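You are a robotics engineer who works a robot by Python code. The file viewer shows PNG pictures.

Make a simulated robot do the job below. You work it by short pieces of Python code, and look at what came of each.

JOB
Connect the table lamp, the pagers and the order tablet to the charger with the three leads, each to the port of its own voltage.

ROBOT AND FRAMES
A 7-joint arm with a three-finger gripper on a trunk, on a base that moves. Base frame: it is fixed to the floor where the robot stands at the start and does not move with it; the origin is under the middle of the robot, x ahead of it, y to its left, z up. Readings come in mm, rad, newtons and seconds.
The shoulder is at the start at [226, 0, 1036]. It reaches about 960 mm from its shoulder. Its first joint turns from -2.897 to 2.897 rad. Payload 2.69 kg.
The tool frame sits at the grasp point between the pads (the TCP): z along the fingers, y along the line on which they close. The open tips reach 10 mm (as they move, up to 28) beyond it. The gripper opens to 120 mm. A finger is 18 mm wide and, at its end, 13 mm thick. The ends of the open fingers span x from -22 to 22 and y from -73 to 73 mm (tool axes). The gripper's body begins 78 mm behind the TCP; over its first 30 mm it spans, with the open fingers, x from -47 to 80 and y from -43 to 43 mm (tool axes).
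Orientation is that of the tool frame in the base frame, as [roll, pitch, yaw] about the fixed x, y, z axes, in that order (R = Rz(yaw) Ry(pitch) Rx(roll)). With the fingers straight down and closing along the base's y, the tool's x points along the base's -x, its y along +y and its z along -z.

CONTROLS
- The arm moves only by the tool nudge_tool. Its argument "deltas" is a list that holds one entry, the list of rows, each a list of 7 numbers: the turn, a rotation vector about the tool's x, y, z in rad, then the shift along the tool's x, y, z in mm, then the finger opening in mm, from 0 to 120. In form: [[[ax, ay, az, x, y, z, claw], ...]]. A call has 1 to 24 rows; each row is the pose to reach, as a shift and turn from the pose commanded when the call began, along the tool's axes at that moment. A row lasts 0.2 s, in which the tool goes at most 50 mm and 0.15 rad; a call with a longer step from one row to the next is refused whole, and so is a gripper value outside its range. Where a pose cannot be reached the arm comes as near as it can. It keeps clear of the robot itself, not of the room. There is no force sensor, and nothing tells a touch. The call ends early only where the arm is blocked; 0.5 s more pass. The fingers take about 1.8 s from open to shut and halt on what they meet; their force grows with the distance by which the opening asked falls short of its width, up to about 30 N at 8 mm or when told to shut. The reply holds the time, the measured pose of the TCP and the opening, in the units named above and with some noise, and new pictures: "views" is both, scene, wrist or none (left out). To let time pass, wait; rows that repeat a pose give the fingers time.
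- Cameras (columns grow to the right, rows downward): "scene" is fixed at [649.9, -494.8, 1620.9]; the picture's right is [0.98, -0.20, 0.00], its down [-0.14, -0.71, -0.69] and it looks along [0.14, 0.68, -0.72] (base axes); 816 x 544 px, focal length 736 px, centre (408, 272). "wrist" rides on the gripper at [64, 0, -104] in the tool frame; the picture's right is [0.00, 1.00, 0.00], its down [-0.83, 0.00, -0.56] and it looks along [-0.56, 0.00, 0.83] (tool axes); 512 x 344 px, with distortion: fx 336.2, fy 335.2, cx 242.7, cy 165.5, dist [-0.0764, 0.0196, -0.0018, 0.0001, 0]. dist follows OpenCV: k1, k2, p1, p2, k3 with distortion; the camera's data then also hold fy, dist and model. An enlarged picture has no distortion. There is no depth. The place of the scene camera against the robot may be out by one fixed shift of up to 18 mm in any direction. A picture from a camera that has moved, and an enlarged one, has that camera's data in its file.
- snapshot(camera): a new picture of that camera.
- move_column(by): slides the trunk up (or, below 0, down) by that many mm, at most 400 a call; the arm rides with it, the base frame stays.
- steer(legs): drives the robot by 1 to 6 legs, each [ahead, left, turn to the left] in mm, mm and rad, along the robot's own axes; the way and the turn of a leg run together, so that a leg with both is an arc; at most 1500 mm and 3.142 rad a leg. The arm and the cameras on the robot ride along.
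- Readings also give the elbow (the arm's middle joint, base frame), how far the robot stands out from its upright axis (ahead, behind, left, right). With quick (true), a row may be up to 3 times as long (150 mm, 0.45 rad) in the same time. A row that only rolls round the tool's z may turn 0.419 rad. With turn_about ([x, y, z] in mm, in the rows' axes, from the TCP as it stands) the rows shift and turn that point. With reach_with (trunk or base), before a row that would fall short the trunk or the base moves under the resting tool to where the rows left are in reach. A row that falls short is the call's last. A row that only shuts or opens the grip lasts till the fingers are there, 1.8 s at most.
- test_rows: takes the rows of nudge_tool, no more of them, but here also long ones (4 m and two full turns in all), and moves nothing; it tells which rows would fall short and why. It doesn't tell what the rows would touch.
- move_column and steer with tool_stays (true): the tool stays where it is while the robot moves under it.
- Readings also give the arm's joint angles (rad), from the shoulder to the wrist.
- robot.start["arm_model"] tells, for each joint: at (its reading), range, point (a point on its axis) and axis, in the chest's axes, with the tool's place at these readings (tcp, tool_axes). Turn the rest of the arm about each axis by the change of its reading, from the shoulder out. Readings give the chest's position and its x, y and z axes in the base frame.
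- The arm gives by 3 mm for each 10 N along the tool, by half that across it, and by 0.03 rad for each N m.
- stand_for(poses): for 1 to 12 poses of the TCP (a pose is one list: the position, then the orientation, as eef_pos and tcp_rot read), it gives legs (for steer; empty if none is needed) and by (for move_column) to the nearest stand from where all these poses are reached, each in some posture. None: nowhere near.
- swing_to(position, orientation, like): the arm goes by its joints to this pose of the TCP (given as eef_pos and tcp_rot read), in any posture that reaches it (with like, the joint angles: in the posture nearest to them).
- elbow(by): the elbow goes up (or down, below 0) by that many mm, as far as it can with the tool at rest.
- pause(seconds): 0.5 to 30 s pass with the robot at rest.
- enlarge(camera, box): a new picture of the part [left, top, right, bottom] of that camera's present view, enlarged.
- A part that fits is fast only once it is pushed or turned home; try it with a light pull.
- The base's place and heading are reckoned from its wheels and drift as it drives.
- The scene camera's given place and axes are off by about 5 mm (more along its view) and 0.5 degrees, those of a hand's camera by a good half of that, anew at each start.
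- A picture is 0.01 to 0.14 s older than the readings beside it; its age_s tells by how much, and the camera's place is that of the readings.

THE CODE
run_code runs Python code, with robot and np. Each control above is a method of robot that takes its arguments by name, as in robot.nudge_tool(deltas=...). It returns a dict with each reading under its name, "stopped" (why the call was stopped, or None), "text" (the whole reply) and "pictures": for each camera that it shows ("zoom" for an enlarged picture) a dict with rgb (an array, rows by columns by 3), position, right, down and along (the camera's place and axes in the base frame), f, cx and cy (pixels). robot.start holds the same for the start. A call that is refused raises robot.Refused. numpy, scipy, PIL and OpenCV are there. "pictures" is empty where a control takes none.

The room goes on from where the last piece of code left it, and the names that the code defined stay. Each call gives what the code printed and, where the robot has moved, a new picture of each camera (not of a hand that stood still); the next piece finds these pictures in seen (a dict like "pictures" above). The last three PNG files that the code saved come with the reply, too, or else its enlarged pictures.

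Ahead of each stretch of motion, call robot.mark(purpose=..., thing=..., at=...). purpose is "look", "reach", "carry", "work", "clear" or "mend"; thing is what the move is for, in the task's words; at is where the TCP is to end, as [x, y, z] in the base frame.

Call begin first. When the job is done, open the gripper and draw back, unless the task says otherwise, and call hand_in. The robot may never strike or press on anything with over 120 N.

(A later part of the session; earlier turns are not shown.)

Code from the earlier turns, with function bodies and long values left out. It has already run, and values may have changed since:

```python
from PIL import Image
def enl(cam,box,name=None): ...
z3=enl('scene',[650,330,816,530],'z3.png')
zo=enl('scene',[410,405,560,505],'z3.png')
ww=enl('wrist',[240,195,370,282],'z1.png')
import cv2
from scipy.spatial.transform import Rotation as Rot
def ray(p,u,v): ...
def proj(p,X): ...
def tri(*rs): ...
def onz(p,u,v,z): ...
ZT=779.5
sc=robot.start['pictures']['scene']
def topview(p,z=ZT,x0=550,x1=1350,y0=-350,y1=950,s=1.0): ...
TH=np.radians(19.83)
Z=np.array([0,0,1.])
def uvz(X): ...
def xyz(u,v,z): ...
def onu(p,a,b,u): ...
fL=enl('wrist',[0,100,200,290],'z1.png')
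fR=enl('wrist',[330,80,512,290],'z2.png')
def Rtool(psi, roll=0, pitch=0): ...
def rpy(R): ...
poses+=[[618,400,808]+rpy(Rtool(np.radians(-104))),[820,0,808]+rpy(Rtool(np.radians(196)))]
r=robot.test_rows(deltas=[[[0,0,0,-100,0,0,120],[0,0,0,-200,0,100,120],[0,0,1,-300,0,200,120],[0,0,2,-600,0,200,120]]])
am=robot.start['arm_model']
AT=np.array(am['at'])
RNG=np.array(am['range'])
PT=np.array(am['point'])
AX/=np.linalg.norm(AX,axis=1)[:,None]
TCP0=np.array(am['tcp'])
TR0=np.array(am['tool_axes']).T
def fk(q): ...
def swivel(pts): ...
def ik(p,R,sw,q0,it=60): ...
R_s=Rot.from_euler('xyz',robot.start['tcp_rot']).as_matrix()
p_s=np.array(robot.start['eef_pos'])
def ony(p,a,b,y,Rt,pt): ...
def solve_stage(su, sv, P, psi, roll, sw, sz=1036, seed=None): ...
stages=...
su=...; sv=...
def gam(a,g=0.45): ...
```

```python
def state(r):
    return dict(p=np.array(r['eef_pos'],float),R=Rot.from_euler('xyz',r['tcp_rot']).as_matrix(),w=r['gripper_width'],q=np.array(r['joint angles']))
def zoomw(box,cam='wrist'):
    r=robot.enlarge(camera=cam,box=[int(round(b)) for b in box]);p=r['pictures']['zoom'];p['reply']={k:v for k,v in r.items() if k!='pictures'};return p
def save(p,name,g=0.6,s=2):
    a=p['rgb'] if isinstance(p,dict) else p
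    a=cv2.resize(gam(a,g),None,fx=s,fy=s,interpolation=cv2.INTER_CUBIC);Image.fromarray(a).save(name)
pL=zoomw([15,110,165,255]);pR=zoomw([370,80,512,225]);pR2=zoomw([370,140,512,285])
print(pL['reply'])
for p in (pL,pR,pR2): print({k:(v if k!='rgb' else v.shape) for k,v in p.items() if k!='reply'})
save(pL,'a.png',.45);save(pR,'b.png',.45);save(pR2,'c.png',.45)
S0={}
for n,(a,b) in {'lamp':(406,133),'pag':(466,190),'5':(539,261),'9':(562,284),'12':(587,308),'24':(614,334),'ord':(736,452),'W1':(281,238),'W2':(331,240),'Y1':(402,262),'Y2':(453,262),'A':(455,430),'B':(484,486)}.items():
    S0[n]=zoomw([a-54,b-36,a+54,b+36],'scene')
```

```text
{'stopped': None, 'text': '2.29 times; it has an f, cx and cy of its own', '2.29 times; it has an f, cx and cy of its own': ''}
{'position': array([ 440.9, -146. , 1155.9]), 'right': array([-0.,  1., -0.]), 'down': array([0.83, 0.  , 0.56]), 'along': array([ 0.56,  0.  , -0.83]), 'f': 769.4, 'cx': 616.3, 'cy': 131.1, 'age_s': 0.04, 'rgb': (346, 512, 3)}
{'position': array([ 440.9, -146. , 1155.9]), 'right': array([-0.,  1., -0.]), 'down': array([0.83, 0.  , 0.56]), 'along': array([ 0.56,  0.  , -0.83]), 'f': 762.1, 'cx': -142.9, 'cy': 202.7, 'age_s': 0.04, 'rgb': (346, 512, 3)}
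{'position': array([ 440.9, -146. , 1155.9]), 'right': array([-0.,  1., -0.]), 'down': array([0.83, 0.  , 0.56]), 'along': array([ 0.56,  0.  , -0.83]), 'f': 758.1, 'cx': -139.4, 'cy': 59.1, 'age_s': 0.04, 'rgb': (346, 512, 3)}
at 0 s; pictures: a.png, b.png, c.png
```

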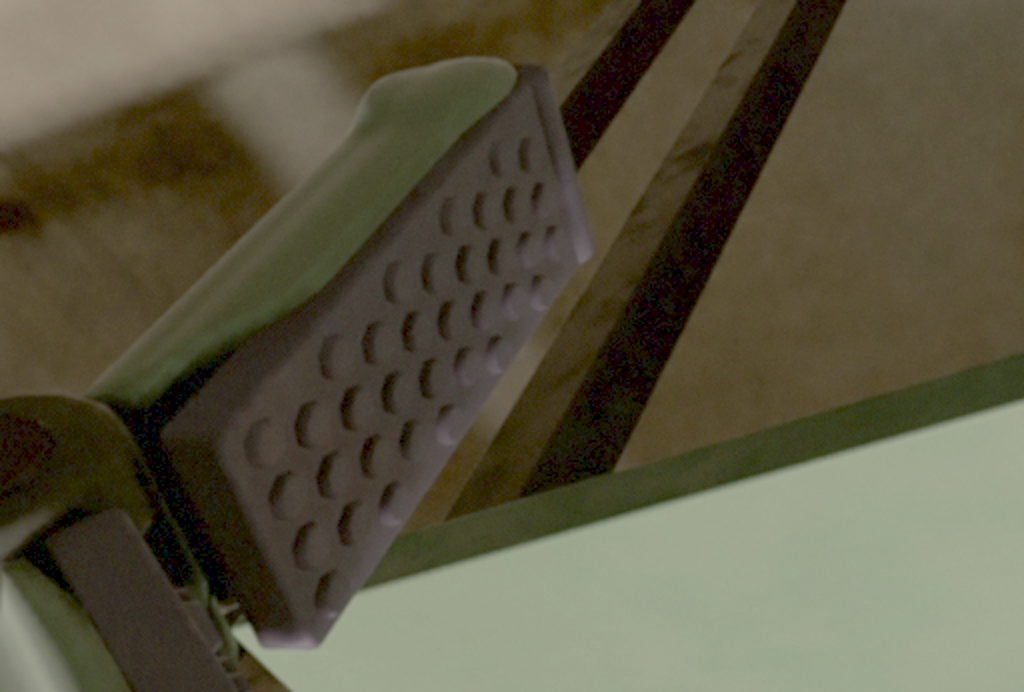

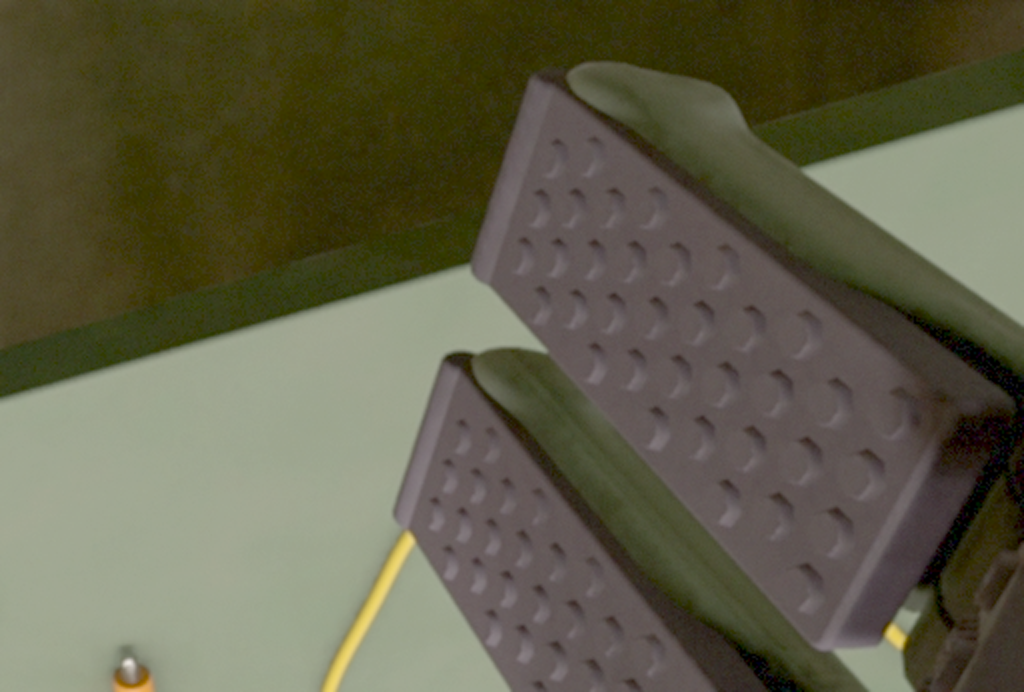

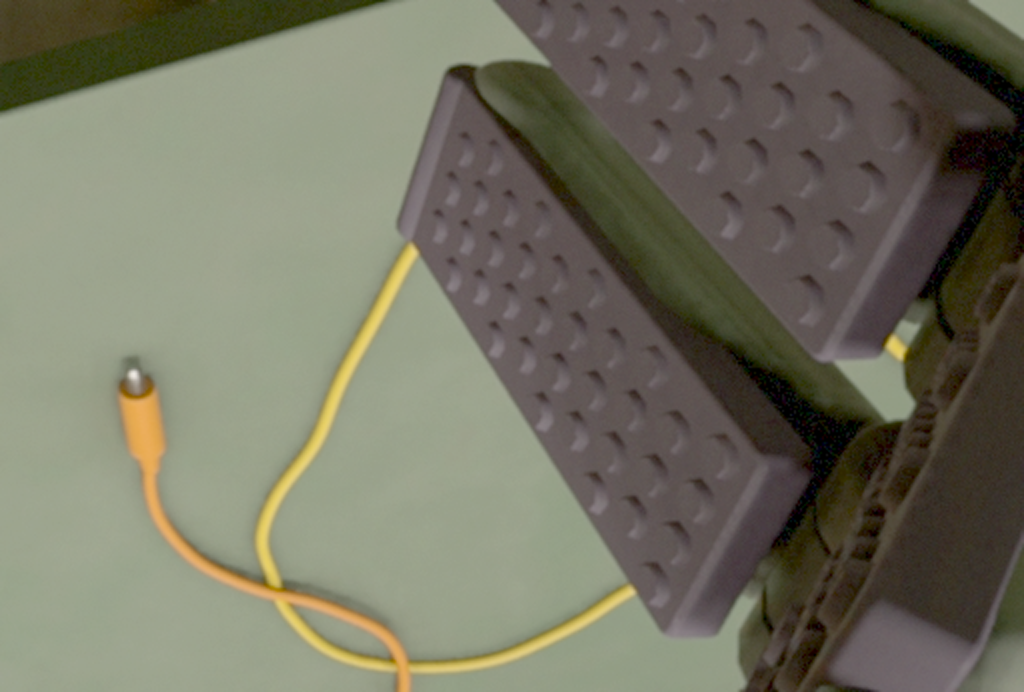

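```python
LOG=[]
robot.mark(purpose='reach',thing='orange lead',at=[808,-254,1055])
r=robot.steer(legs=[[302,-107,0]]);print(r['text']);cur=state(r)
LOG.append(('drive',r))
```

```text
time: 2.4
eef_pos: [808.3, -249.7, 1054.0]
tcp_rot: [3.141, 0.0, -3.138]
gripper_width: 120.0
joint angles: [1.607, 1.815, -0.929, 2.149, -0.981, 1.934, -2.409]
elbow: [542.2, -449.8, 1143.2]
trunk travel left (down, up): [-613.0, 0.0]
robot x, y, heading: [303.5, -103.9, 0.004]
stands out: [557.0, 306.0, 306.0, 419.0]
chest position: [427.8, -105.4, 1035.7]
chest axes: [[1.0, 0.0028, -0.0002], [-0.0028, 1.0, 0.0001], [0.0002, -0.0001, 1.0]]
at 2 s; pictures: scene, wrist
```

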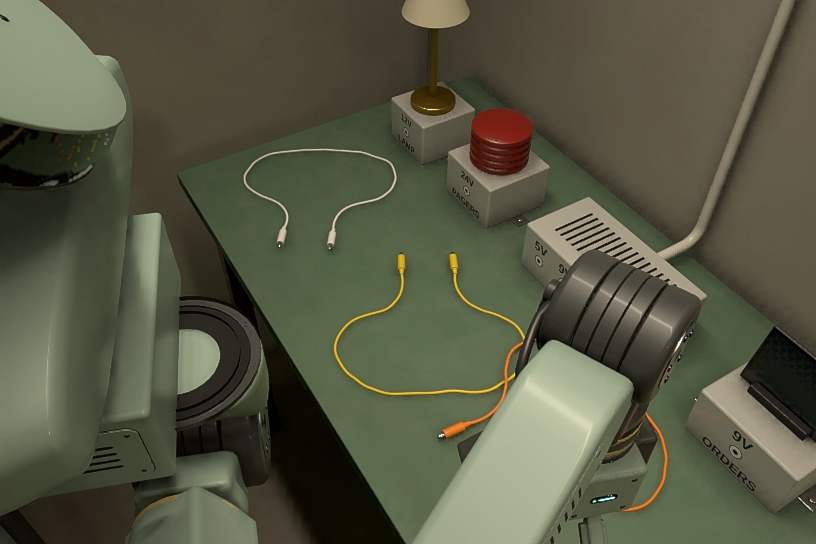

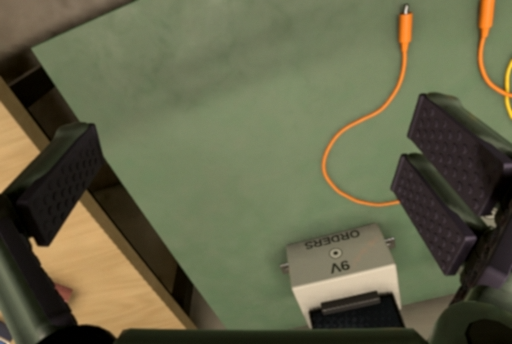

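```python
w1=seen['wrist']
def camtool(p,s): 
    return s['R'].T@(p['position']-s['p']), s['R'].T@np.array([p['right'],p['down'],p['along']]).T
np.set_printoptions(precision=4,suppress=True,linewidth=160)
print(camtool(robot.start['pictures']['wrist'],state(robot.start)));print(camtool(w1,cur))
for i in range(3):
    r=robot.snapshot(camera='wrist');print(r['text'],r['pictures']['wrist']['position'],r['pictures']['wrist']['along'])
V1B=zoomw([362,0,450,59]);V1o=zoomw([275,215,400,299])
save(V1B,'a.png',.8);save(V1o,'b.png',.8)
for z in (700,780,900): print(z,onz(w1,0,75,z),onz(w1,195,328,z))
```

```text
(array([  65.1005,    0.6002, -101.2011]), array([[ 0.004 , -0.8314, -0.5555],
       [ 1.    ,  0.0024,  0.0035],
       [-0.0015, -0.5555,  0.8315]]))
(array([  62.9971,    0.987 , -102.2994]), array([[ 0.0049, -0.8313, -0.5558],
       [ 1.    ,  0.005 ,  0.0013],
       [ 0.0017, -0.5558,  0.8313]]))
taken [ 745.3 -249.  1156.3] [ 0.5558  0.0038 -0.8313]
taken [ 745.3 -249.  1156.3] [ 0.5558  0.0038 -0.8313]
taken [ 745.3 -249.  1156.3] [ 0.5558  0.0038 -0.8313]
700 [ 897.6929 -596.297   700.    ] [1540.9619 -361.7423  700.    ]
780 [ 870.9748 -535.4078  780.    ] [1401.4638 -341.9759  780.    ]
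900 [ 830.8978 -444.0739  900.    ] [1192.2168 -312.3264  900.    ]
at 2 s; pictures: a.png, b.png
```

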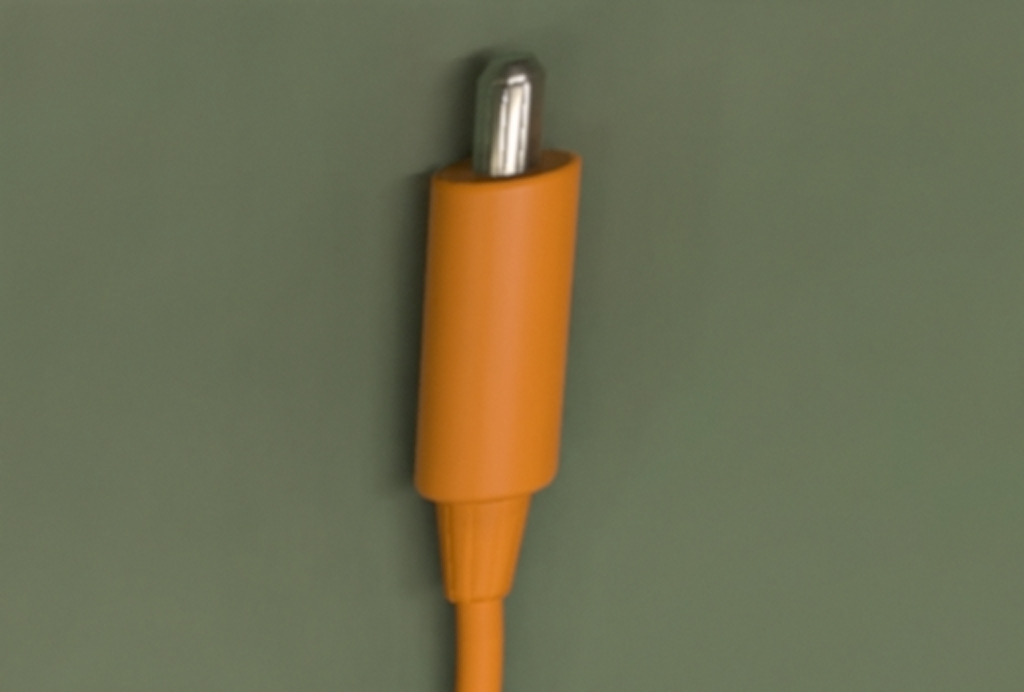

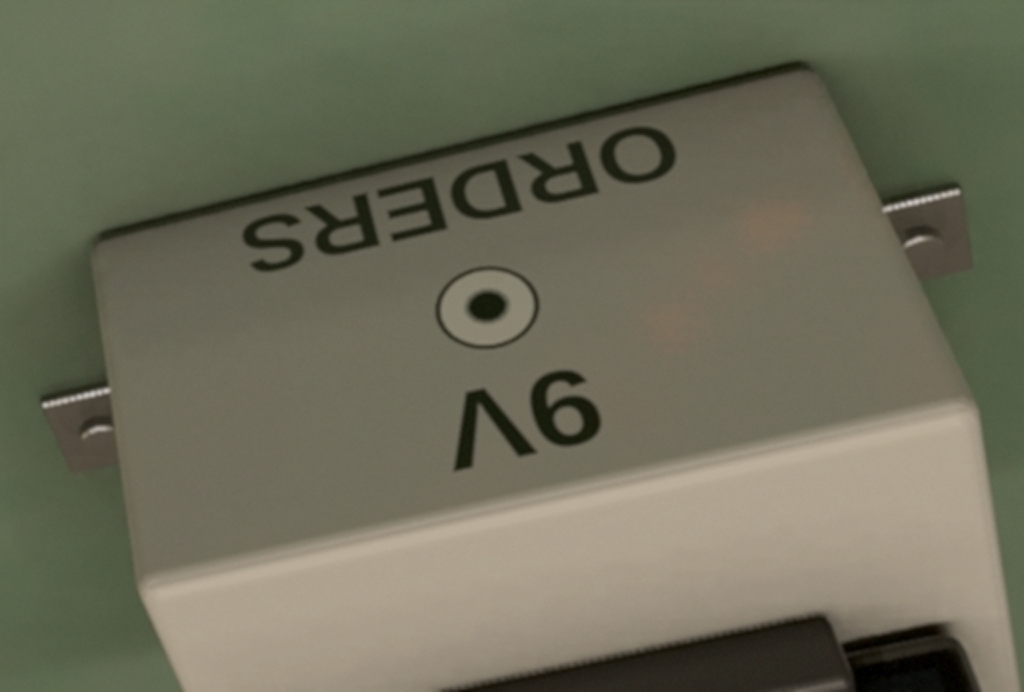

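```python
np.set_printoptions(precision=2,suppress=True,linewidth=160)
print('B tip',tri(ray(V1B,515/2,58/2),ray(zo,303,475)),tri(ray(V1B,515/2,58/2),ray(ww,148,129)))
print('B relief end',tri(ray(V1B,479/2,597/2),ray(zo,500,398)),tri(ray(V1B,479/2,597/2),ray(ww,165,216)))
print('ord',tri(ray(V1o,487/2,306/2),ray(z3,596,332)))
print('B at 786',onz(V1B,515/2,55/2,786),onz(V1B,506/2,165/2,786),onz(V1B,486/2,486/2,786),onz(V1B,479/2,597/2,786))
# camera mount as given (mean of readings so far)
CT=np.array([64.0,0.8,-101.8])
CR=Rot.from_matrix([camtool(robot.start['pictures']['wrist'],state(robot.start))[1],camtool(w1,cur)[1]]).mean().as_matrix()
def camR(p):
    M=np.array([p['right'],p['down'],p['along']]).T;u,s,vt=np.linalg.svd(M);return u@vt
def toolpose(p):
    R=camR(p)@CR.T;return np.array(p['position'])-R@CT,R
def row(p0,R0,p,R,w,prev=None):
    rv=Rot.from_matrix(R0.T@R).as_rotvec()
    if prev is not None:
        n=np.linalg.norm(rv)
        if n>1e-6:
            alt=rv/n*(n-2*np.pi)
            if np.linalg.norm(alt-prev)<np.linalg.norm(rv-prev): rv=alt
    return [float(a) for a in np.r_[rv,R0.T@(p-p0),w]]
def ease(n,a=0.25):
    t=(np.arange(n)+0.5)/n;v=np.minimum(1,np.minimum(t,1-t)/a+0.15);s=np.cumsum(v);return s/s[-1]
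def bez(P,s):
    P=[np.array(x,float) for x in P]
    while len(P)>1:P=[a*(1-s)+b*s for a,b in zip(P[:-1],P[1:])]
    return P[0]
def mkrows(p0,R0,f,n,a=0.25):
    rows=[];prev=np.zeros(3)
    for s in ease(n,a):
        p,R,w=f(s);rw=row(p0,R0,p,R,w,prev);prev=np.array(rw[:3]);rows.append(rw)
    A=np.vstack([np.zeros(7),rows])
    st=np.linalg.norm(np.diff(A[:,3:6],axis=0),axis=1).max()
    rt=max((Rot.from_rotvec(A[i,:3]).inv()*Rot.from_rotvec(A[i+1,:3])).magnitude() for i in range(n))
    return rows,st,rt
def autorows(p0,R0,f,vmax=45,nmin=2,a=0.25,rmax=0.148):
    for n in range(nmin,60):
        rows,st,rt=mkrows(p0,R0,f,n,a)
        if st<=vmax and rt<=rmax:return rows
def go(rows,views='both',tag=''):
    global cur,CMD
    r=robot.nudge_tool(deltas=[rows],views=views);cur=state(r);LOG.append((tag,r))
    p0,R0=CMD;CMD=(p0+R0@np.array(rows[-1][3:6]),R0@Rot.from_rotvec(rows[-1][:3]).as_matrix())
    p,R=toolpose(r['pictures']['wrist'])
    print(tag,'t',r['time'],'stopped',r['stopped'],'w',cur['w'],'q',cur['q'])
    print('  cmd',CMD[0],'eef',cur['p'],'via cam',p,'rot err(mrad)',1000*Rot.from_matrix(R@CMD[1].T).as_rotvec())
    return r
CMD=toolpose(w1)
Bfront=onz(V1B,506/2,165/2,786);Bd=Bfront-onz(V1B,479/2,597/2,786);Bd/=np.linalg.norm(Bd);psiB=np.arctan2(Bd[1],Bd[0]);print(np.degrees(psiB))
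pB=Bfront-24*Bd;pB[2]=865
p0,R0=CMD;psi0=np.arctan2(-R0[1,0],-R0[0,0])
f=lambda s:(bez([p0,[pB[0],pB[1],p0[2]-60],pB],s),Rtool(psi0+(psiB-psi0)*s),120+(36-120)*min(1,s*1.3))
rows=autorows(p0,R0,f,a=0.15);print(len(rows),pB);print(robot.test_rows(deltas=[rows])['text'])
```

```text
B tip (array([ 779.77, -139.3 ,  900.43]), [6.39, 6.39]) (array([788.53, -91.19, 802.42]), [2.47, 2.47])
B relief end (array([1039.45,  304.22,    8.24]), [0.84, 0.84]) (array([834.41, -81.89, 803.93]), [2.34, 2.34])
ord (array([1147.75, -104.54,  797.41]), [4.82, 4.82])
B at 786 [791.21 -81.24 786.  ] [800.5  -79.41 786.  ] [829.35 -73.1  786.  ] [839.97 -70.79 786.  ]
-167.6792389581058
23 [823.95 -74.28 865.  ]
every row is in reach
at 2 s; pictures: scene, wrist
```

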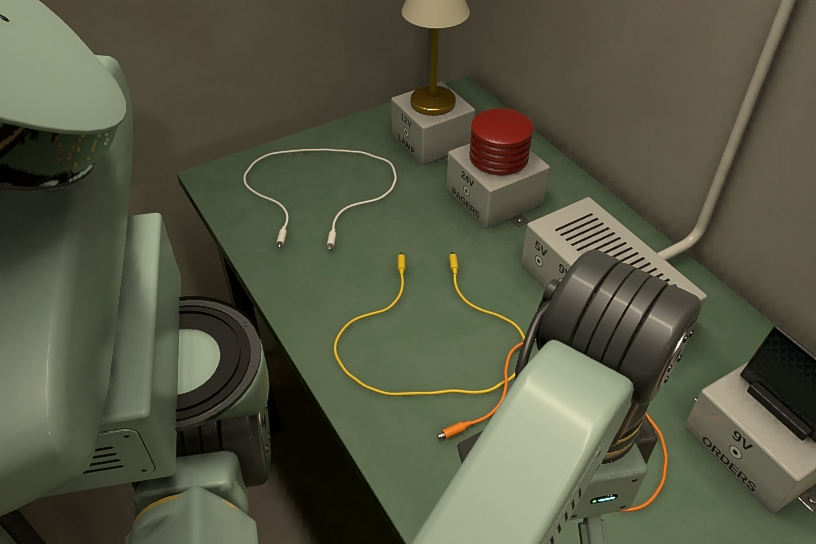

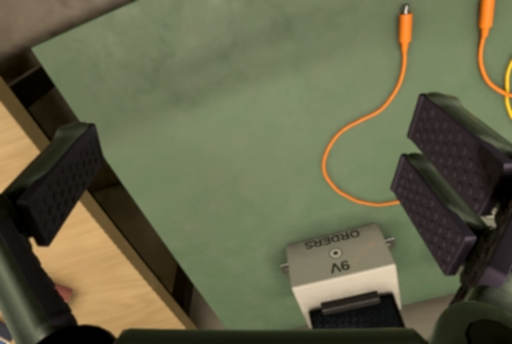

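```python
Bfront=onz(V1B,506/2,165/2,800);pB=Bfront-24*Bd;pB[2]=875
rows=autorows(p0,R0,f,a=0.15);print(len(rows),pB)
robot.mark(purpose='reach',thing='orange lead, first plug',at=[float(a) for a in pB])
r=go(rows,tag='hoverB')
```

```text
23 [821.86 -80.7  875.  ]
hoverB t 7.4 stopped None w 36.2 q [ 1.21  1.88 -1.41  2.47 -1.25  1.43  1.04]
  cmd [821.86 -80.7  875.  ] eef [820.4 -81.4 874.9] via cam [820.7  -80.34 875.72] rot err(mrad) [-3.37  4.39  3.59]
at 7 s; pictures: scene, wrist
```

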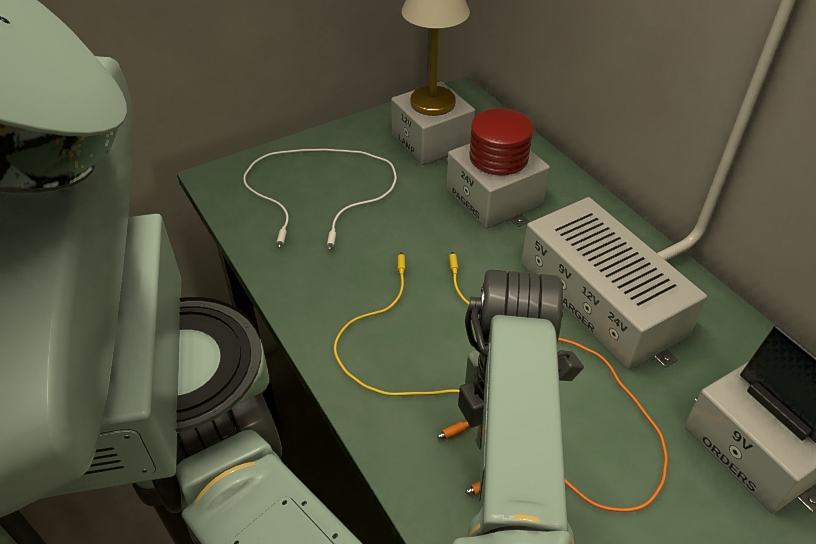

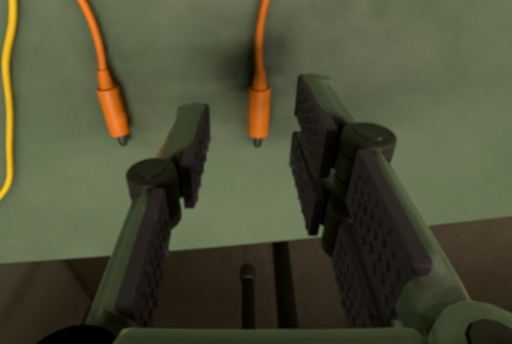

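```python
w2=seen['wrist'];s2=cur
V2B=zoomw([190,55,330,150]);V2A=zoomw([60,55,200,150]);V2f=zoomw([160,65,350,240])
save(V2B,'a.png',.7);save(V2A,'b.png',.7);save(V2f,'c.png',.5)
print(camtool(w2,s2))
```

```text
(array([  64.52,   -0.08, -102.62]), array([[ 0.01, -0.83, -0.56],
       [ 1.  ,  0.  ,  0.  ],
       [ 0.  , -0.56,  0.83]]))
at 7 s; pictures: a.png, b.png, c.png
```

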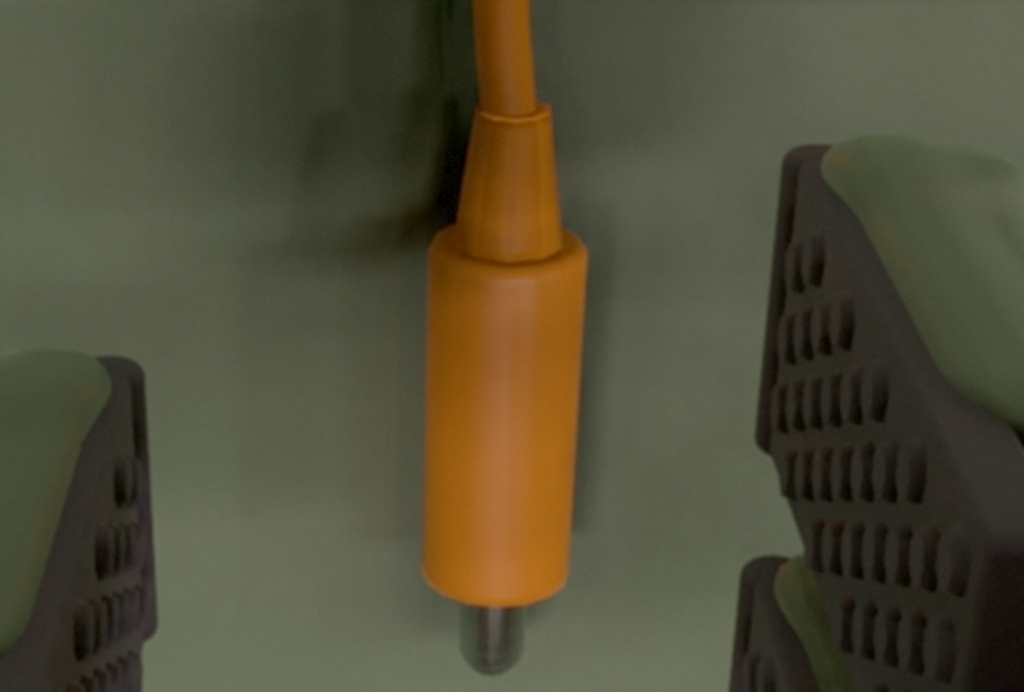

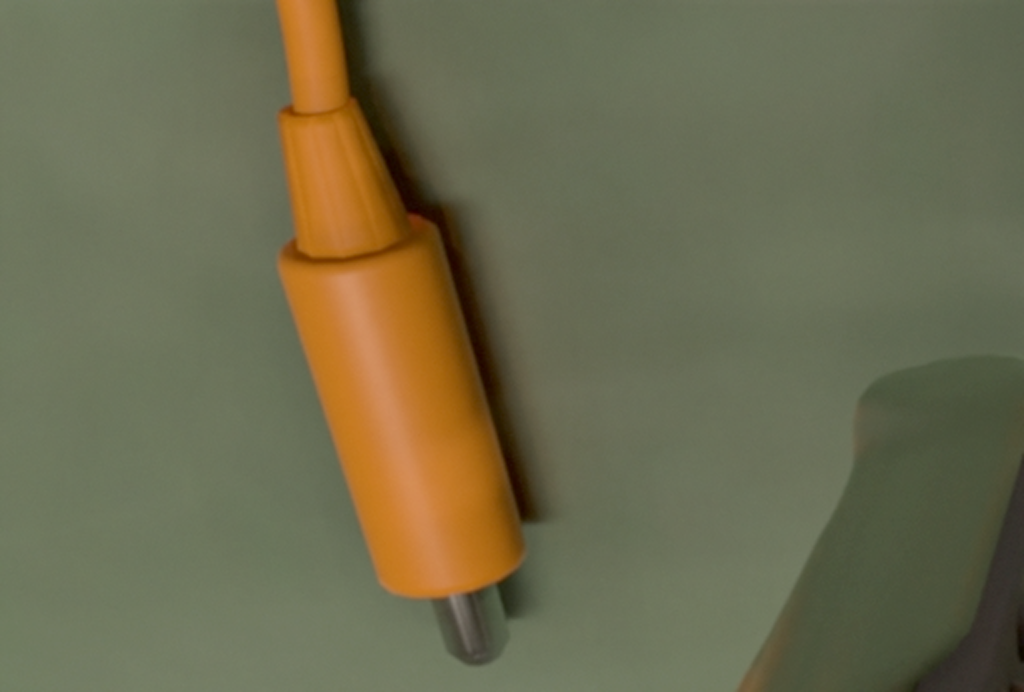

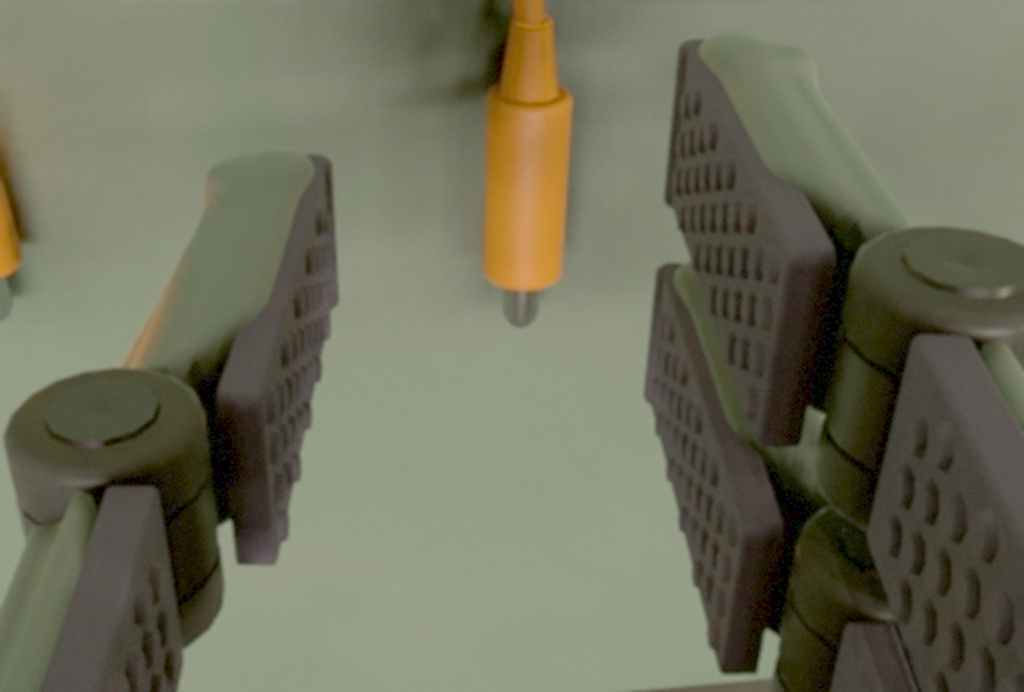

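```python
from scipy.optimize import least_squares
def pin(p,C,Rc,X):
    d=(np.atleast_2d(X)-C)@Rc
    return np.c_[p['cx']+p['f']*d[:,0]/d[:,2],p['cy']+p['f']*d[:,1]/d[:,2]]
def h2(a): return (np.array(a,float)+0.5)/2-0.5
# (picture, side, finger x centre, x sign, tip(1)/base(0), opening id, pixel in the doubled picture)
PADS=[(pL,-1,0,1,1,0,(546,66)),(pL,-1,0,-1,1,0,(596,256)),(pL,-1,0,1,0,0,(220,440)),(pL,-1,0,-1,0,0,(320,647)),
(pR,1,1,1,1,0,(531,74)),(pR,1,1,-1,1,0,(469,274)),(pR,1,1,1,0,0,(940,415)),(pR,1,1,-1,0,0,(820,649)),
(pR2,1,-1,1,1,0,(446,66)),(pR2,1,-1,-1,1,0,(396,232)),(pR2,1,-1,1,0,0,(765,455)),(pR2,1,-1,-1,0,0,(668,636)),
(V2B,-1,0,1,1,1,(143,358)),(V2B,-1,0,-1,1,1,(157,638)),(V2B,1,1,1,1,1,(784,146)),(V2B,1,1,-1,1,1,(755,450)),(V2B,1,-1,1,1,1,(742,558)),
(V2f,1,-1,-1,1,1,(644,400)),(V2f,-1,0,-1,0,1,(277,564)),(V2f,1,-1,-1,0,1,(721,672)),(V2f,1,1,-1,0,1,(762,446))]
WID={0:120.,1:36.}
def padres(he,g):
    C=CT+he[:3];Rc=Rot.from_rotvec(he[3:6]).as_matrix()@CR
    hw,sep,ln,yo=g[:4];zt={0:10.,1:g[4]};out=[]
    for p,sd,fx,sx,tip,k,px in PADS:
        X=[fx*sep+sx*hw,sd*(WID[k]/2+yo),zt[k]-(0 if tip else ln)]
        out.append((pin(p,C,Rc,X)[0]-h2(px))/p['f']*140)
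    return np.ravel(out)
def rs(x): return np.r_[padres(x[:6],x[6:])/0.25,x[:3]/4,x[3:6]/0.006,(x[6]-9)/0.5,(x[7]-13)/0.5]
o=least_squares(rs,np.r_[np.zeros(6),9,13,47,0,27]);cov=np.linalg.inv(o.jac.T@o.jac)
np.set_printoptions(precision=4);print(o.x,np.sqrt(np.diag(cov)));np.set_printoptions(precision=2)
print(padres(o.x[:6],o.x[6:]).reshape(-1,2).T)
HE=o.x[:6].copy();PG=o.x[6:].copy()
def campose(p,he=None):
    he=HE if he is None else he
    t,R=toolpose(p);return t+R@(CT+he[:3]),R@Rot.from_rotvec(he[3:6]).as_matrix()@CR
def wray(p,u,v):
    C,Rc=campose(p);d=Rc@np.array([(u-p['cx'])/p['f'],(v-p['cy'])/p['f'],1]);return C,d/np.linalg.norm(d)
print('tip',tri(wray(V1B,*h2((512,88))),wray(V2B,*h2((492,643)))))
print('front',tri(wray(V1B,*h2((506,165))),wray(V2B,*h2((495,572)))))
print('relief end',tri(wray(V1B,*h2((479,597))),wray(V2B,*h2((513,110)))))
```

```text
[ 0.4954 -6.1228 -4.9775 -0.0058  0.0212 -0.0065  8.8005 12.7489 48.3951  1.2825 29.165 ] [0.2385 0.344  0.4062 0.002  0.0022 0.0017 0.0612 0.0717 0.2264 0.1282 0.2234]
[[-0.2  -0.62  0.51  0.13 -0.03  0.07  0.42 -0.61  0.22  0.29 -0.05 -0.06 -0.75 -0.82  0.56  0.55  0.61  0.54  1.07 -0.64 -1.2 ]
 [ 0.15 -0.78 -0.31  0.84  0.47  0.02 -1.15  0.23  0.01 -0.72  0.3   0.6   0.39 -0.82  0.86 -0.33  0.12 -0.72  0.2   0.31  0.12]]
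tip (array([785.35, -91.89, 801.81]), [3.04, 3.04])
front (array([791.77, -90.46, 801.44]), [3.1, 3.1])
relief end (array([829.99, -82.03, 801.63]), [3.06, 3.06])
at 7 s; pictures: none, as the robot has not moved
```

```python
print('raw tip',tri(ray(V1B,*h2((512,88))),ray(V2B,*h2((492,643)))))
print('raw relief end',tri(ray(V1B,*h2((479,597))),ray(V2B,*h2((513,110)))))
print('raw A relief end',tri(ray(w1,485,28),ray(V2A,*h2((319,108)))))
for p in (V1B,V2B,V2f,pL,pR): print(p['f'],p['cx'],p['cy'],p['rgb'].shape)
print(proj(w2,ray(V2B,*h2((513,110)))[0]+100*ray(V2B,*h2((513,110)))[1]))
Image.fromarray(cv2.resize(gam(w1['rgb'],.7),None,fx=2,fy=2,interpolation=cv2.INTER_CUBIC)).save('a.png')
Image.fromarray(cv2.resize(gam(w2['rgb'],.6),None,fx=2,fy=2,interpolation=cv2.INTER_CUBIC)).save('b.png')
```

```text
raw tip (array([791.43, -95.1 , 814.08]), [1.9, 1.9])
raw relief end (array([833.41, -86.24, 815.64]), [1.53, 1.53])
raw A relief end (array([810.68,  -3.53, 802.76]), [3.65, 3.65])
1807.8 -650.6 928.0 (346, 512, 3)
1204.1 192.9 401.1 (346, 512, 3)
653.7 231.5 198.2 (346, 512, 3)
769.4 616.3 131.1 (346, 512, 3)
762.1 -142.9 202.7 (346, 512, 3)
[260.32  69.54]
at 7 s; pictures: a.png, b.png
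```

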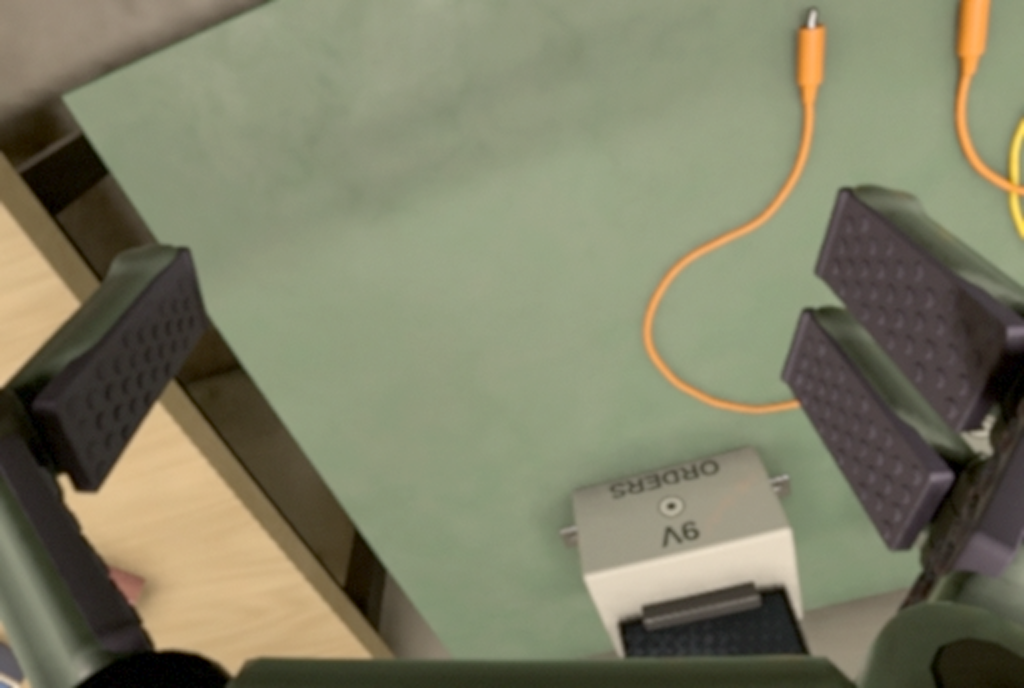

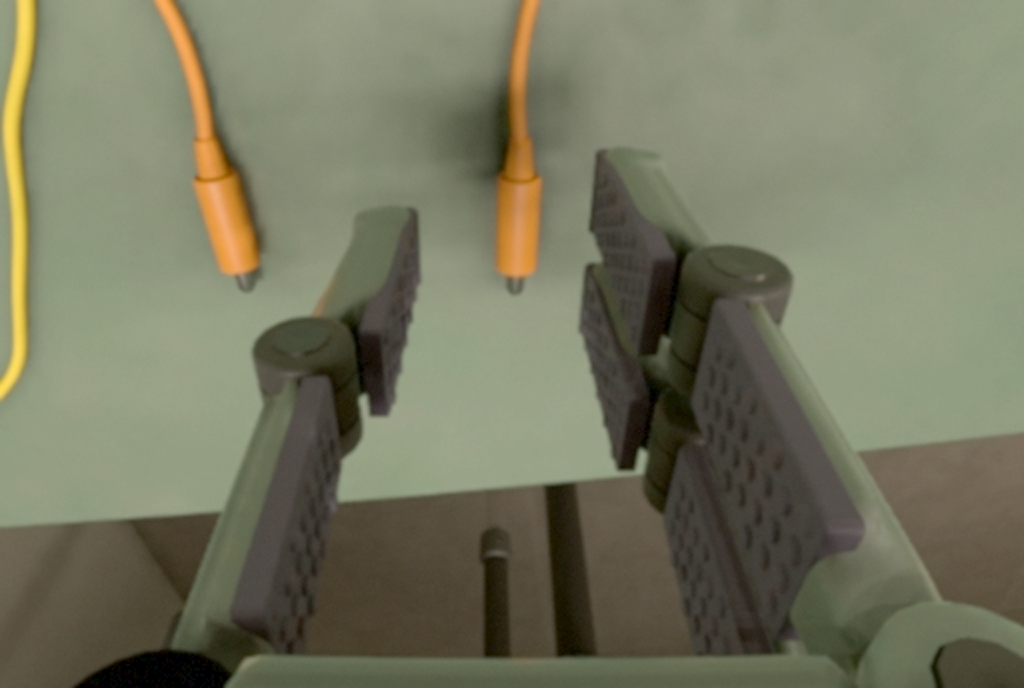

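```python
def rect_tool(p,y,xr,zr,he,s=14):
    C=CT+he[:3];Rc=Rot.from_rotvec(he[3:6]).as_matrix()@CR
    xs=np.arange(xr[0],xr[1],1/s);zs=np.arange(zr[0],zr[1],1/s)
    X,Zz=np.meshgrid(xs,zs)
    uv=pin(p,C,Rc,np.c_[X.ravel(),np.full(X.size,y),Zz.ravel()]).astype('f4')
    im=cv2.remap(p['rgb'],uv[:,0].reshape(X.shape),uv[:,1].reshape(X.shape),cv2.INTER_CUBIC)
    return im
he0=np.array([0,-5,-2,0,0,0.])
ims=[rect_tool(pL,-60,(-13,13),(-45,15),he0),rect_tool(pR,60,(0,26),(-45,15),he0),rect_tool(pR2,60,(-26,0),(-45,15),he0)]
im=np.hstack([np.clip(gam(i,.5)*1.8,0,255).astype('u1') for i in ims])
Image.fromarray(im).save('a.png')
```

```text
at 7 s; pictures: a.png
```

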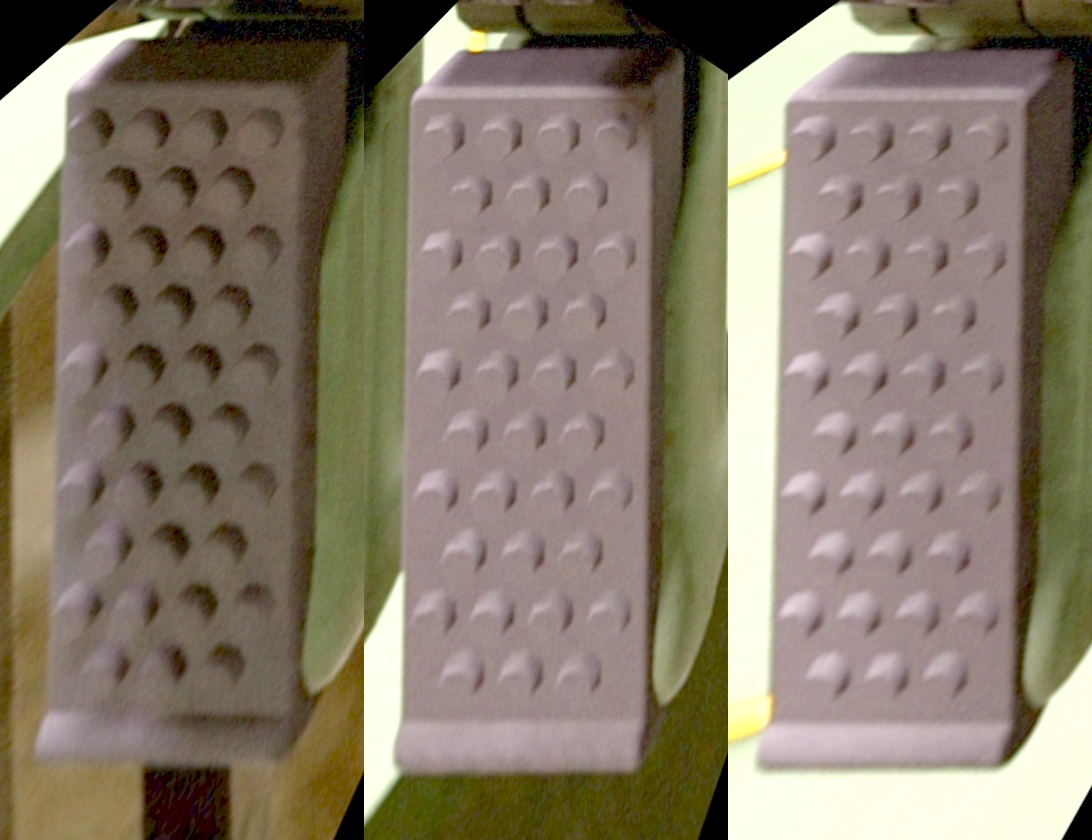

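```python
KN=[]
def addk(p,sd,fx,x0,off,rowsk):
    C=CT+he0[:3]
    for rw,pts in rowsk.items():
        for j,(a,b) in enumerate(pts):
            X=[x0+(a-off)/14,sd*60,-45+b/14];KN.append((p,sd,fx,rw,j-1.5,pin(p,C,CR,X)[0]))
addk(pL,-1,0,-13,0,{0:[(88,132),(143,132),(201,132),(257,133)],4:[(82,369),(140,369),(198,369),(255,369)],8:[(74,606),(133,606),(193,605),(251,605)]})
addk(pR,1,1,0,364,{0:[(441,136),(498,136),(555,136),(611,136)],4:[(435,373),(493,373),(550,374),(608,375)],8:[(430,613),(489,614),(546,614),(604,615)]})
addk(pR2,1,-1,-26,728,{0:[(810,138),(867,138),(925,138),(982,138)],4:[(803,375),(861,376),(919,376),(977,376)],8:[(796,615),(855,616),(913,616),(972,617)]})
def knres(he,g):
    C=CT+he[:3];Rc=Rot.from_rotvec(he[3:6]).as_matrix()@CR
    px,pz,tilt,yo,sep=g;out=[]
    for p,sd,fx,rw,j,uv in KN:
        z=10-11.0-(8-rw)*pz
        out.append((pin(p,C,Rc,[fx*sep+j*px,sd*(60+yo-tilt*(z-10)),z])[0]-uv)/p['f']*120)
    return np.ravel(out)
# table edge points in the native pictures
def subedge(rgb,pts,n,k=4):
    from scipy.ndimage import map_coordinates,gaussian_filter
    g=gaussian_filter(rgb[...,1].astype(float),0.7);out=[];n=np.array(n,float);n/=np.linalg.norm(n)
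    t=np.arange(-k,k,0.1)
    for q in pts:
        P=np.array(q)+t[:,None]*n;v=map_coordinates(g,[P[:,1],P[:,0]],order=3);d=np.gradient(v);out.append(P[np.argmax(d)])
    return np.array(out)
e2=subedge(w2['rgb'],[(x,263-(263-218)*x/512) for x in (10,40,70,190,220,260,300,440,470,500)],(0,-1))
e1=subedge(w1['rgb'],[(32+t*(135-32),48-48*t) for t in (0.1,0.3,0.5,0.7,0.85)],(0.4,0.9))
def nray(p,uv,he):
    K=np.array([[p['f'],0,p['cx']],[0,p['fy'],p['cy']],[0,0,1.]])
    x,y=cv2.undistortPoints(np.array([[uv]],float),K,np.array(p['dist'])).ravel()
    C,Rc=campose(p,he);return C,Rc@np.array([x,y,1])
OBS=[(0,V1B,(512,88)),(0,V2B,(492,643)),(1,V1B,(506,165)),(1,V2B,(495,572)),(2,V1B,(479,597)),(2,V2B,(513,110)),(3,V2A,(319,108)),(3,w1,(967,71))]
def rs(x):
    he=x[:6];g=x[6:11];zc=x[11];P=x[12:20].reshape(4,2);eu,eth=x[20:22];out=[]
    for i,p,uv in OBS:
        C,Rc=campose(p,he);X=np.r_[P[i],zc]
        if 'dist' in p:
            C,d=nray(p,h2(uv),he);out+=list((C+d*(zc-C[2])/d[2]-X)[:2]/1.0)
        else: out+=list((pin(p,C,Rc,X)[0]-h2(uv))/p['f']/0.001)
    for p,E in ((w1,e1),(w2,e2)):
        for uv in E:
            C,d=nray(p,uv,he);X=C+d*(zc-6-C[2])/d[2];out.append((X[0]*np.cos(eth)+X[1]*np.sin(eth)-eu)/1.0)
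    return np.r_[knres(he,g)/0.15,x[:3]/4,x[3:6]/0.006,(g[4]-13)/0.1,(g[3]-0.5)/0.7,out]
x0=np.r_[he0,4.1,4.3,0.02,0.5,13,802,785,-92,792,-90,830,-82,812,0,620,0.346]
o=least_squares(rs,x0);cov=np.linalg.inv(o.jac.T@o.jac)
np.set_printoptions(precision=4);print(o.x,'\n',np.sqrt(np.diag(cov)));np.set_printoptions(precision=2);print(o.fun)
```

```text
[  2.2688  -5.5277  -2.6705  -0.0028   0.0002  -0.0039   4.1807   4.2021   0.0195   0.3905  12.9816 806.4728 788.5661 -93.1373 794.9915 -91.7422 832.2911
 -83.4916 814.4722  -2.1646 615.8726   0.3537] 
 [0.4675 0.1881 0.5233 0.0011 0.0016 0.0009 0.0341 0.0226 0.0026 0.3183 0.0756 0.6224 0.2866 0.1788 0.2733 0.1772 0.2202 0.1687 0.2661 0.4654 0.9939 0.0016]
[ 0.08  0.66 -0.23 -0.33  0.05 -0.03 -0.43 -0.26 -0.27  0.45 -0.1   0.62  0.09  0.81  0.13  0.55 -0.29 -1.17 -0.06 -0.76  0.5  -0.17  0.64 -0.1  -0.67  0.28
 -0.48  0.15 -0.27  0.01  0.25 -0.71 -0.34 -0.33 -0.3  -0.16  0.25 -0.17  0.63  0.29 -0.24 -0.34 -0.07  0.34  0.19 -0.09  0.55  0.13 -0.11 -0.09  0.09 -0.24
  0.09 -0.02  0.31 -0.19 -0.2  -0.35  0.09  0.08  0.16  0.18  0.23  0.29 -0.22 -0.44 -0.06  0.16  0.04  0.14  0.21  0.75  0.57 -1.38 -0.67 -0.47  0.04 -0.66
 -0.18 -0.16 -0.22 -0.4  -0.08 -0.31 -0.04  0.29 -0.07  0.21 -0.14 -0.59 -0.01 -0.3   0.12  0.24 -1.36 -1.02  0.14 -0.1  -0.05 -0.28 -0.29 -0.02 -0.19 -0.08
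 -0.06 -0.02  0.17  0.16  0.19  0.12  0.31]
at 7 s; pictures: none, as the robot has not moved
```

```python
HE=o.x[:6].copy()
def tray(p,u,v,he=None):
    he=HE if he is None else he
    Rc=Rot.from_rotvec(he[3:6]).as_matrix()@CR
    return CT+he[:3],Rc@np.array([(u-p['cx'])/p['f'],(v-p['cy'])/p['f'],1])
for p,sd,fx,sx,tip,k,px in PADS:
    if tip:
        C,d=tray(p,*h2(px));x=fx*13+sx*8.8;print(k,sd,fx,sx,C+d*(x-C[0])/d[0])
from scipy.spatial import ConvexHull
from scipy.ndimage import map_coordinates,gaussian_filter
# plug: s=0 at the front face of the body, s>0 along the pin
SH=dict(R=6.0,L=28.,fil=1.0,r0=4.2,r1=2.8,Lr=10.,rp=2.75,Lp=10.,ff=0.3)
def parts(sh):
    R,L,fl,ff=sh['R'],sh['L'],sh['fil'],sh['ff']
    body=[(0,R-ff),(-ff,R)]+[(-L*t,R) for t in np.linspace(0.06,0.92,14)]+[(-L+fl,R),(-L+fl*0.3,R-fl*0.3),(-L,R-fl)]
    rel=[(-L-sh['Lr']*t,sh['r0']+(sh['r1']-sh['r0'])*t) for t in np.linspace(0,1,7)]
    rp,Lp=sh['rp'],sh['Lp']
    pn=[(t*(Lp-rp),rp) for t in np.linspace(0,1,5)]+[(Lp-rp+rp*np.sin(a),rp*np.cos(a)) for a in np.linspace(0.3,1.5,5)]
    return [np.array(body),np.array(rel),np.array(pn)]
def frame(d):
    d=d/np.linalg.norm(d);e1=np.cross([0,0,1.],d);e1/=np.linalg.norm(e1);return d,e1,np.cross(d,e1)
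def ppts(F,d,sr,ph):
    d,e1,e2=frame(d);return F+sr[:,:1]*d+sr[:,1:]*(np.cos(ph)[:,None]*e1+np.sin(ph)[:,None]*e2)
PHI=np.linspace(0,2*np.pi,72,endpoint=False)
def silh(p,C,Rc,F,d,sh):
    out=[];hulls=[];PP=parts(sh)
    for pr in PP:
        I,J=np.meshgrid(np.arange(len(pr)),np.arange(72),indexing='ij');I=I.ravel();J=J.ravel()
        uv=pin(p,C,Rc,ppts(F,d,pr[I],PHI[J]));h=ConvexHull(uv);hulls.append((h,uv,I,J))
    for k,(h,uv,I,J) in enumerate(hulls):
        D=uv@h.equations[:,:2].T+h.equations[:,2];dm=D.max(1);ok=dm>-0.04
        for m,(g,_,_,_) in enumerate(hulls):
            if m!=k: ok&=(uv@g.equations[:,:2].T+g.equations[:,2]).max(1)>2.0
        taken=[]
        for i in np.where(ok)[0][np.argsort(-dm[ok])]:
            if all(np.linalg.norm(uv[i]-t)>3 for t in taken):
                taken.append(uv[i]);out.append((k,I[i],PHI[J[i]],uv[i],h.equations[D[i].argmax(),:2]))
    return out
def chan(p,col):
    a=p['rgb'].astype(float)
    if col=='orange': c=a[...,0]-a[...,1]*0.75-a[...,2]*0.25
    elif col=='yellow': c=(a[...,0]+a[...,1])/2-a[...,2]+0.8*(a[...,0]-a[...,1])
    else: c=a[...,0]+1.5*(a[...,0]-a[...,1])
    return gaussian_filter(c,0.8),gaussian_filter(a.mean(2),0.8)
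def edges(p,C,Rc,F,d,sh,col,k=5,usepin=True):
    c,l=chan(p,col);t=np.arange(-k,k+.01,0.2);E=[]
    for part,i,ph,uv,n in silh(p,C,Rc,F,d,sh):
        if part==2 and not usepin: continue
        P=uv+t[:,None]*n
        if P.min()<1 or P[:,0].max()>c.shape[1]-2 or P[:,1].max()>c.shape[0]-2: continue
        v=map_coordinates(l if part==2 else c,[P[:,1],P[:,0]],order=1);g=gaussian_filter(np.gradient(v),2)*5
        g=g if part==2 else -g
        j=np.argmax(g)
        if j in (0,len(t)-1) or g[j]<(1.5 if part==2 else 3): continue
        E.append((part,i,ph,P[j],n))
    return E
def eres(p,C,Rc,F,d,sh,E):
    PP=parts(sh);sr=np.array([PP[e[0]][e[1]] for e in E]);uv=pin(p,C,Rc,ppts(F,d,sr,np.array([e[2] for e in E])))
    return ((uv-np.array([e[3] for e in E]))*np.array([e[4] for e in E])).sum(1)
def overlay(p,C,Rc,F,d,sh,E,name,g=0.7):
    a=cv2.resize(gam(p['rgb'],g),None,fx=2,fy=2,interpolation=cv2.INTER_CUBIC)
    for e in silh(p,C,Rc,F,d,sh): cv2.circle(a,tuple(int(round(x)) for x in e[3]*2+0.5),1,(0,255,255),-1)
    for e in E: cv2.circle(a,tuple(int(round(x)) for x in e[3]*2+0.5),1,(255,0,255),-1)
    Image.fromarray(a).save(name)
def hd(psi,el=0): return np.array([np.cos(psi)*np.cos(el),np.sin(psi)*np.cos(el),np.sin(el)])
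keys=['R','L','fil','r0','r1','Lr','rp','Lp']
x=np.r_[795,-91.7,806.5,np.radians(-167.6),0,[SH[k] for k in keys]];sh0=x[5:].copy()
VS=[V1B,V2B]
for it,kk in enumerate((8,5,3,3)):
    sh={**SH,**dict(zip(keys,x[5:]))}
    ES=[edges(p,*campose(p),x[:3],hd(x[3],x[4]),sh,'orange',kk) for p in VS]
    def rs(y):
        s={**SH,**dict(zip(keys,y[5:]))}
        return np.r_[np.concatenate([eres(p,*campose(p),y[:3],hd(y[3],y[4]),s,E) for p,E in zip(VS,ES)])/0.5,(y[5:]-sh0)/1.0,y[4]/0.02]
    o2=least_squares(rs,x,loss='soft_l1');x=o2.x
print(x[:3],np.degrees(x[3:5]),dict(zip(keys,np.round(x[5:],2))),np.median(np.abs(o2.fun)))
sh={**SH,**dict(zip(keys,x[5:]))}
for p,E,n in zip(VS,ES,('a.png','b.png')): overlay(p,*campose(p),x[:3],hd(x[3],x[4]),sh,E,n)
```

```text
0 -1 0 1 [  8.8  -60.59  10.2 ]
0 -1 0 -1 [ -8.8  -59.76   8.41]
0 1 1 1 [21.8  60.34  9.85]
0 1 1 -1 [ 4.2  60.18  9.24]
0 1 -1 1 [-4.2  60.6  10.09]
0 1 -1 -1 [-21.8   60.12   8.69]
1 -1 0 1 [  8.8  -18.3   28.85]
1 -1 0 -1 [ -8.8  -18.06  26.27]
1 1 1 1 [21.8  18.44 29.01]
1 1 1 -1 [ 4.2  18.13 26.51]
1 1 -1 1 [-4.2  18.38 28.68]
1 1 -1 -1 [-21.8   18.22  26.9 ]
[794.97 -91.7  806.4 ] [-167.58    0.49] {'R': np.float64(5.97), 'L': np.float64(28.17), 'fil': np.float64(1.02), 'r0': np.float64(4.13), 'r1': np.float64(2.73), 'Lr': np.float64(9.95), 'rp': np.float64(2.6), 'Lp': np.float64(9.33)} 0.3569060363723227
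at 7 s; pictures: a.png, b.png
```

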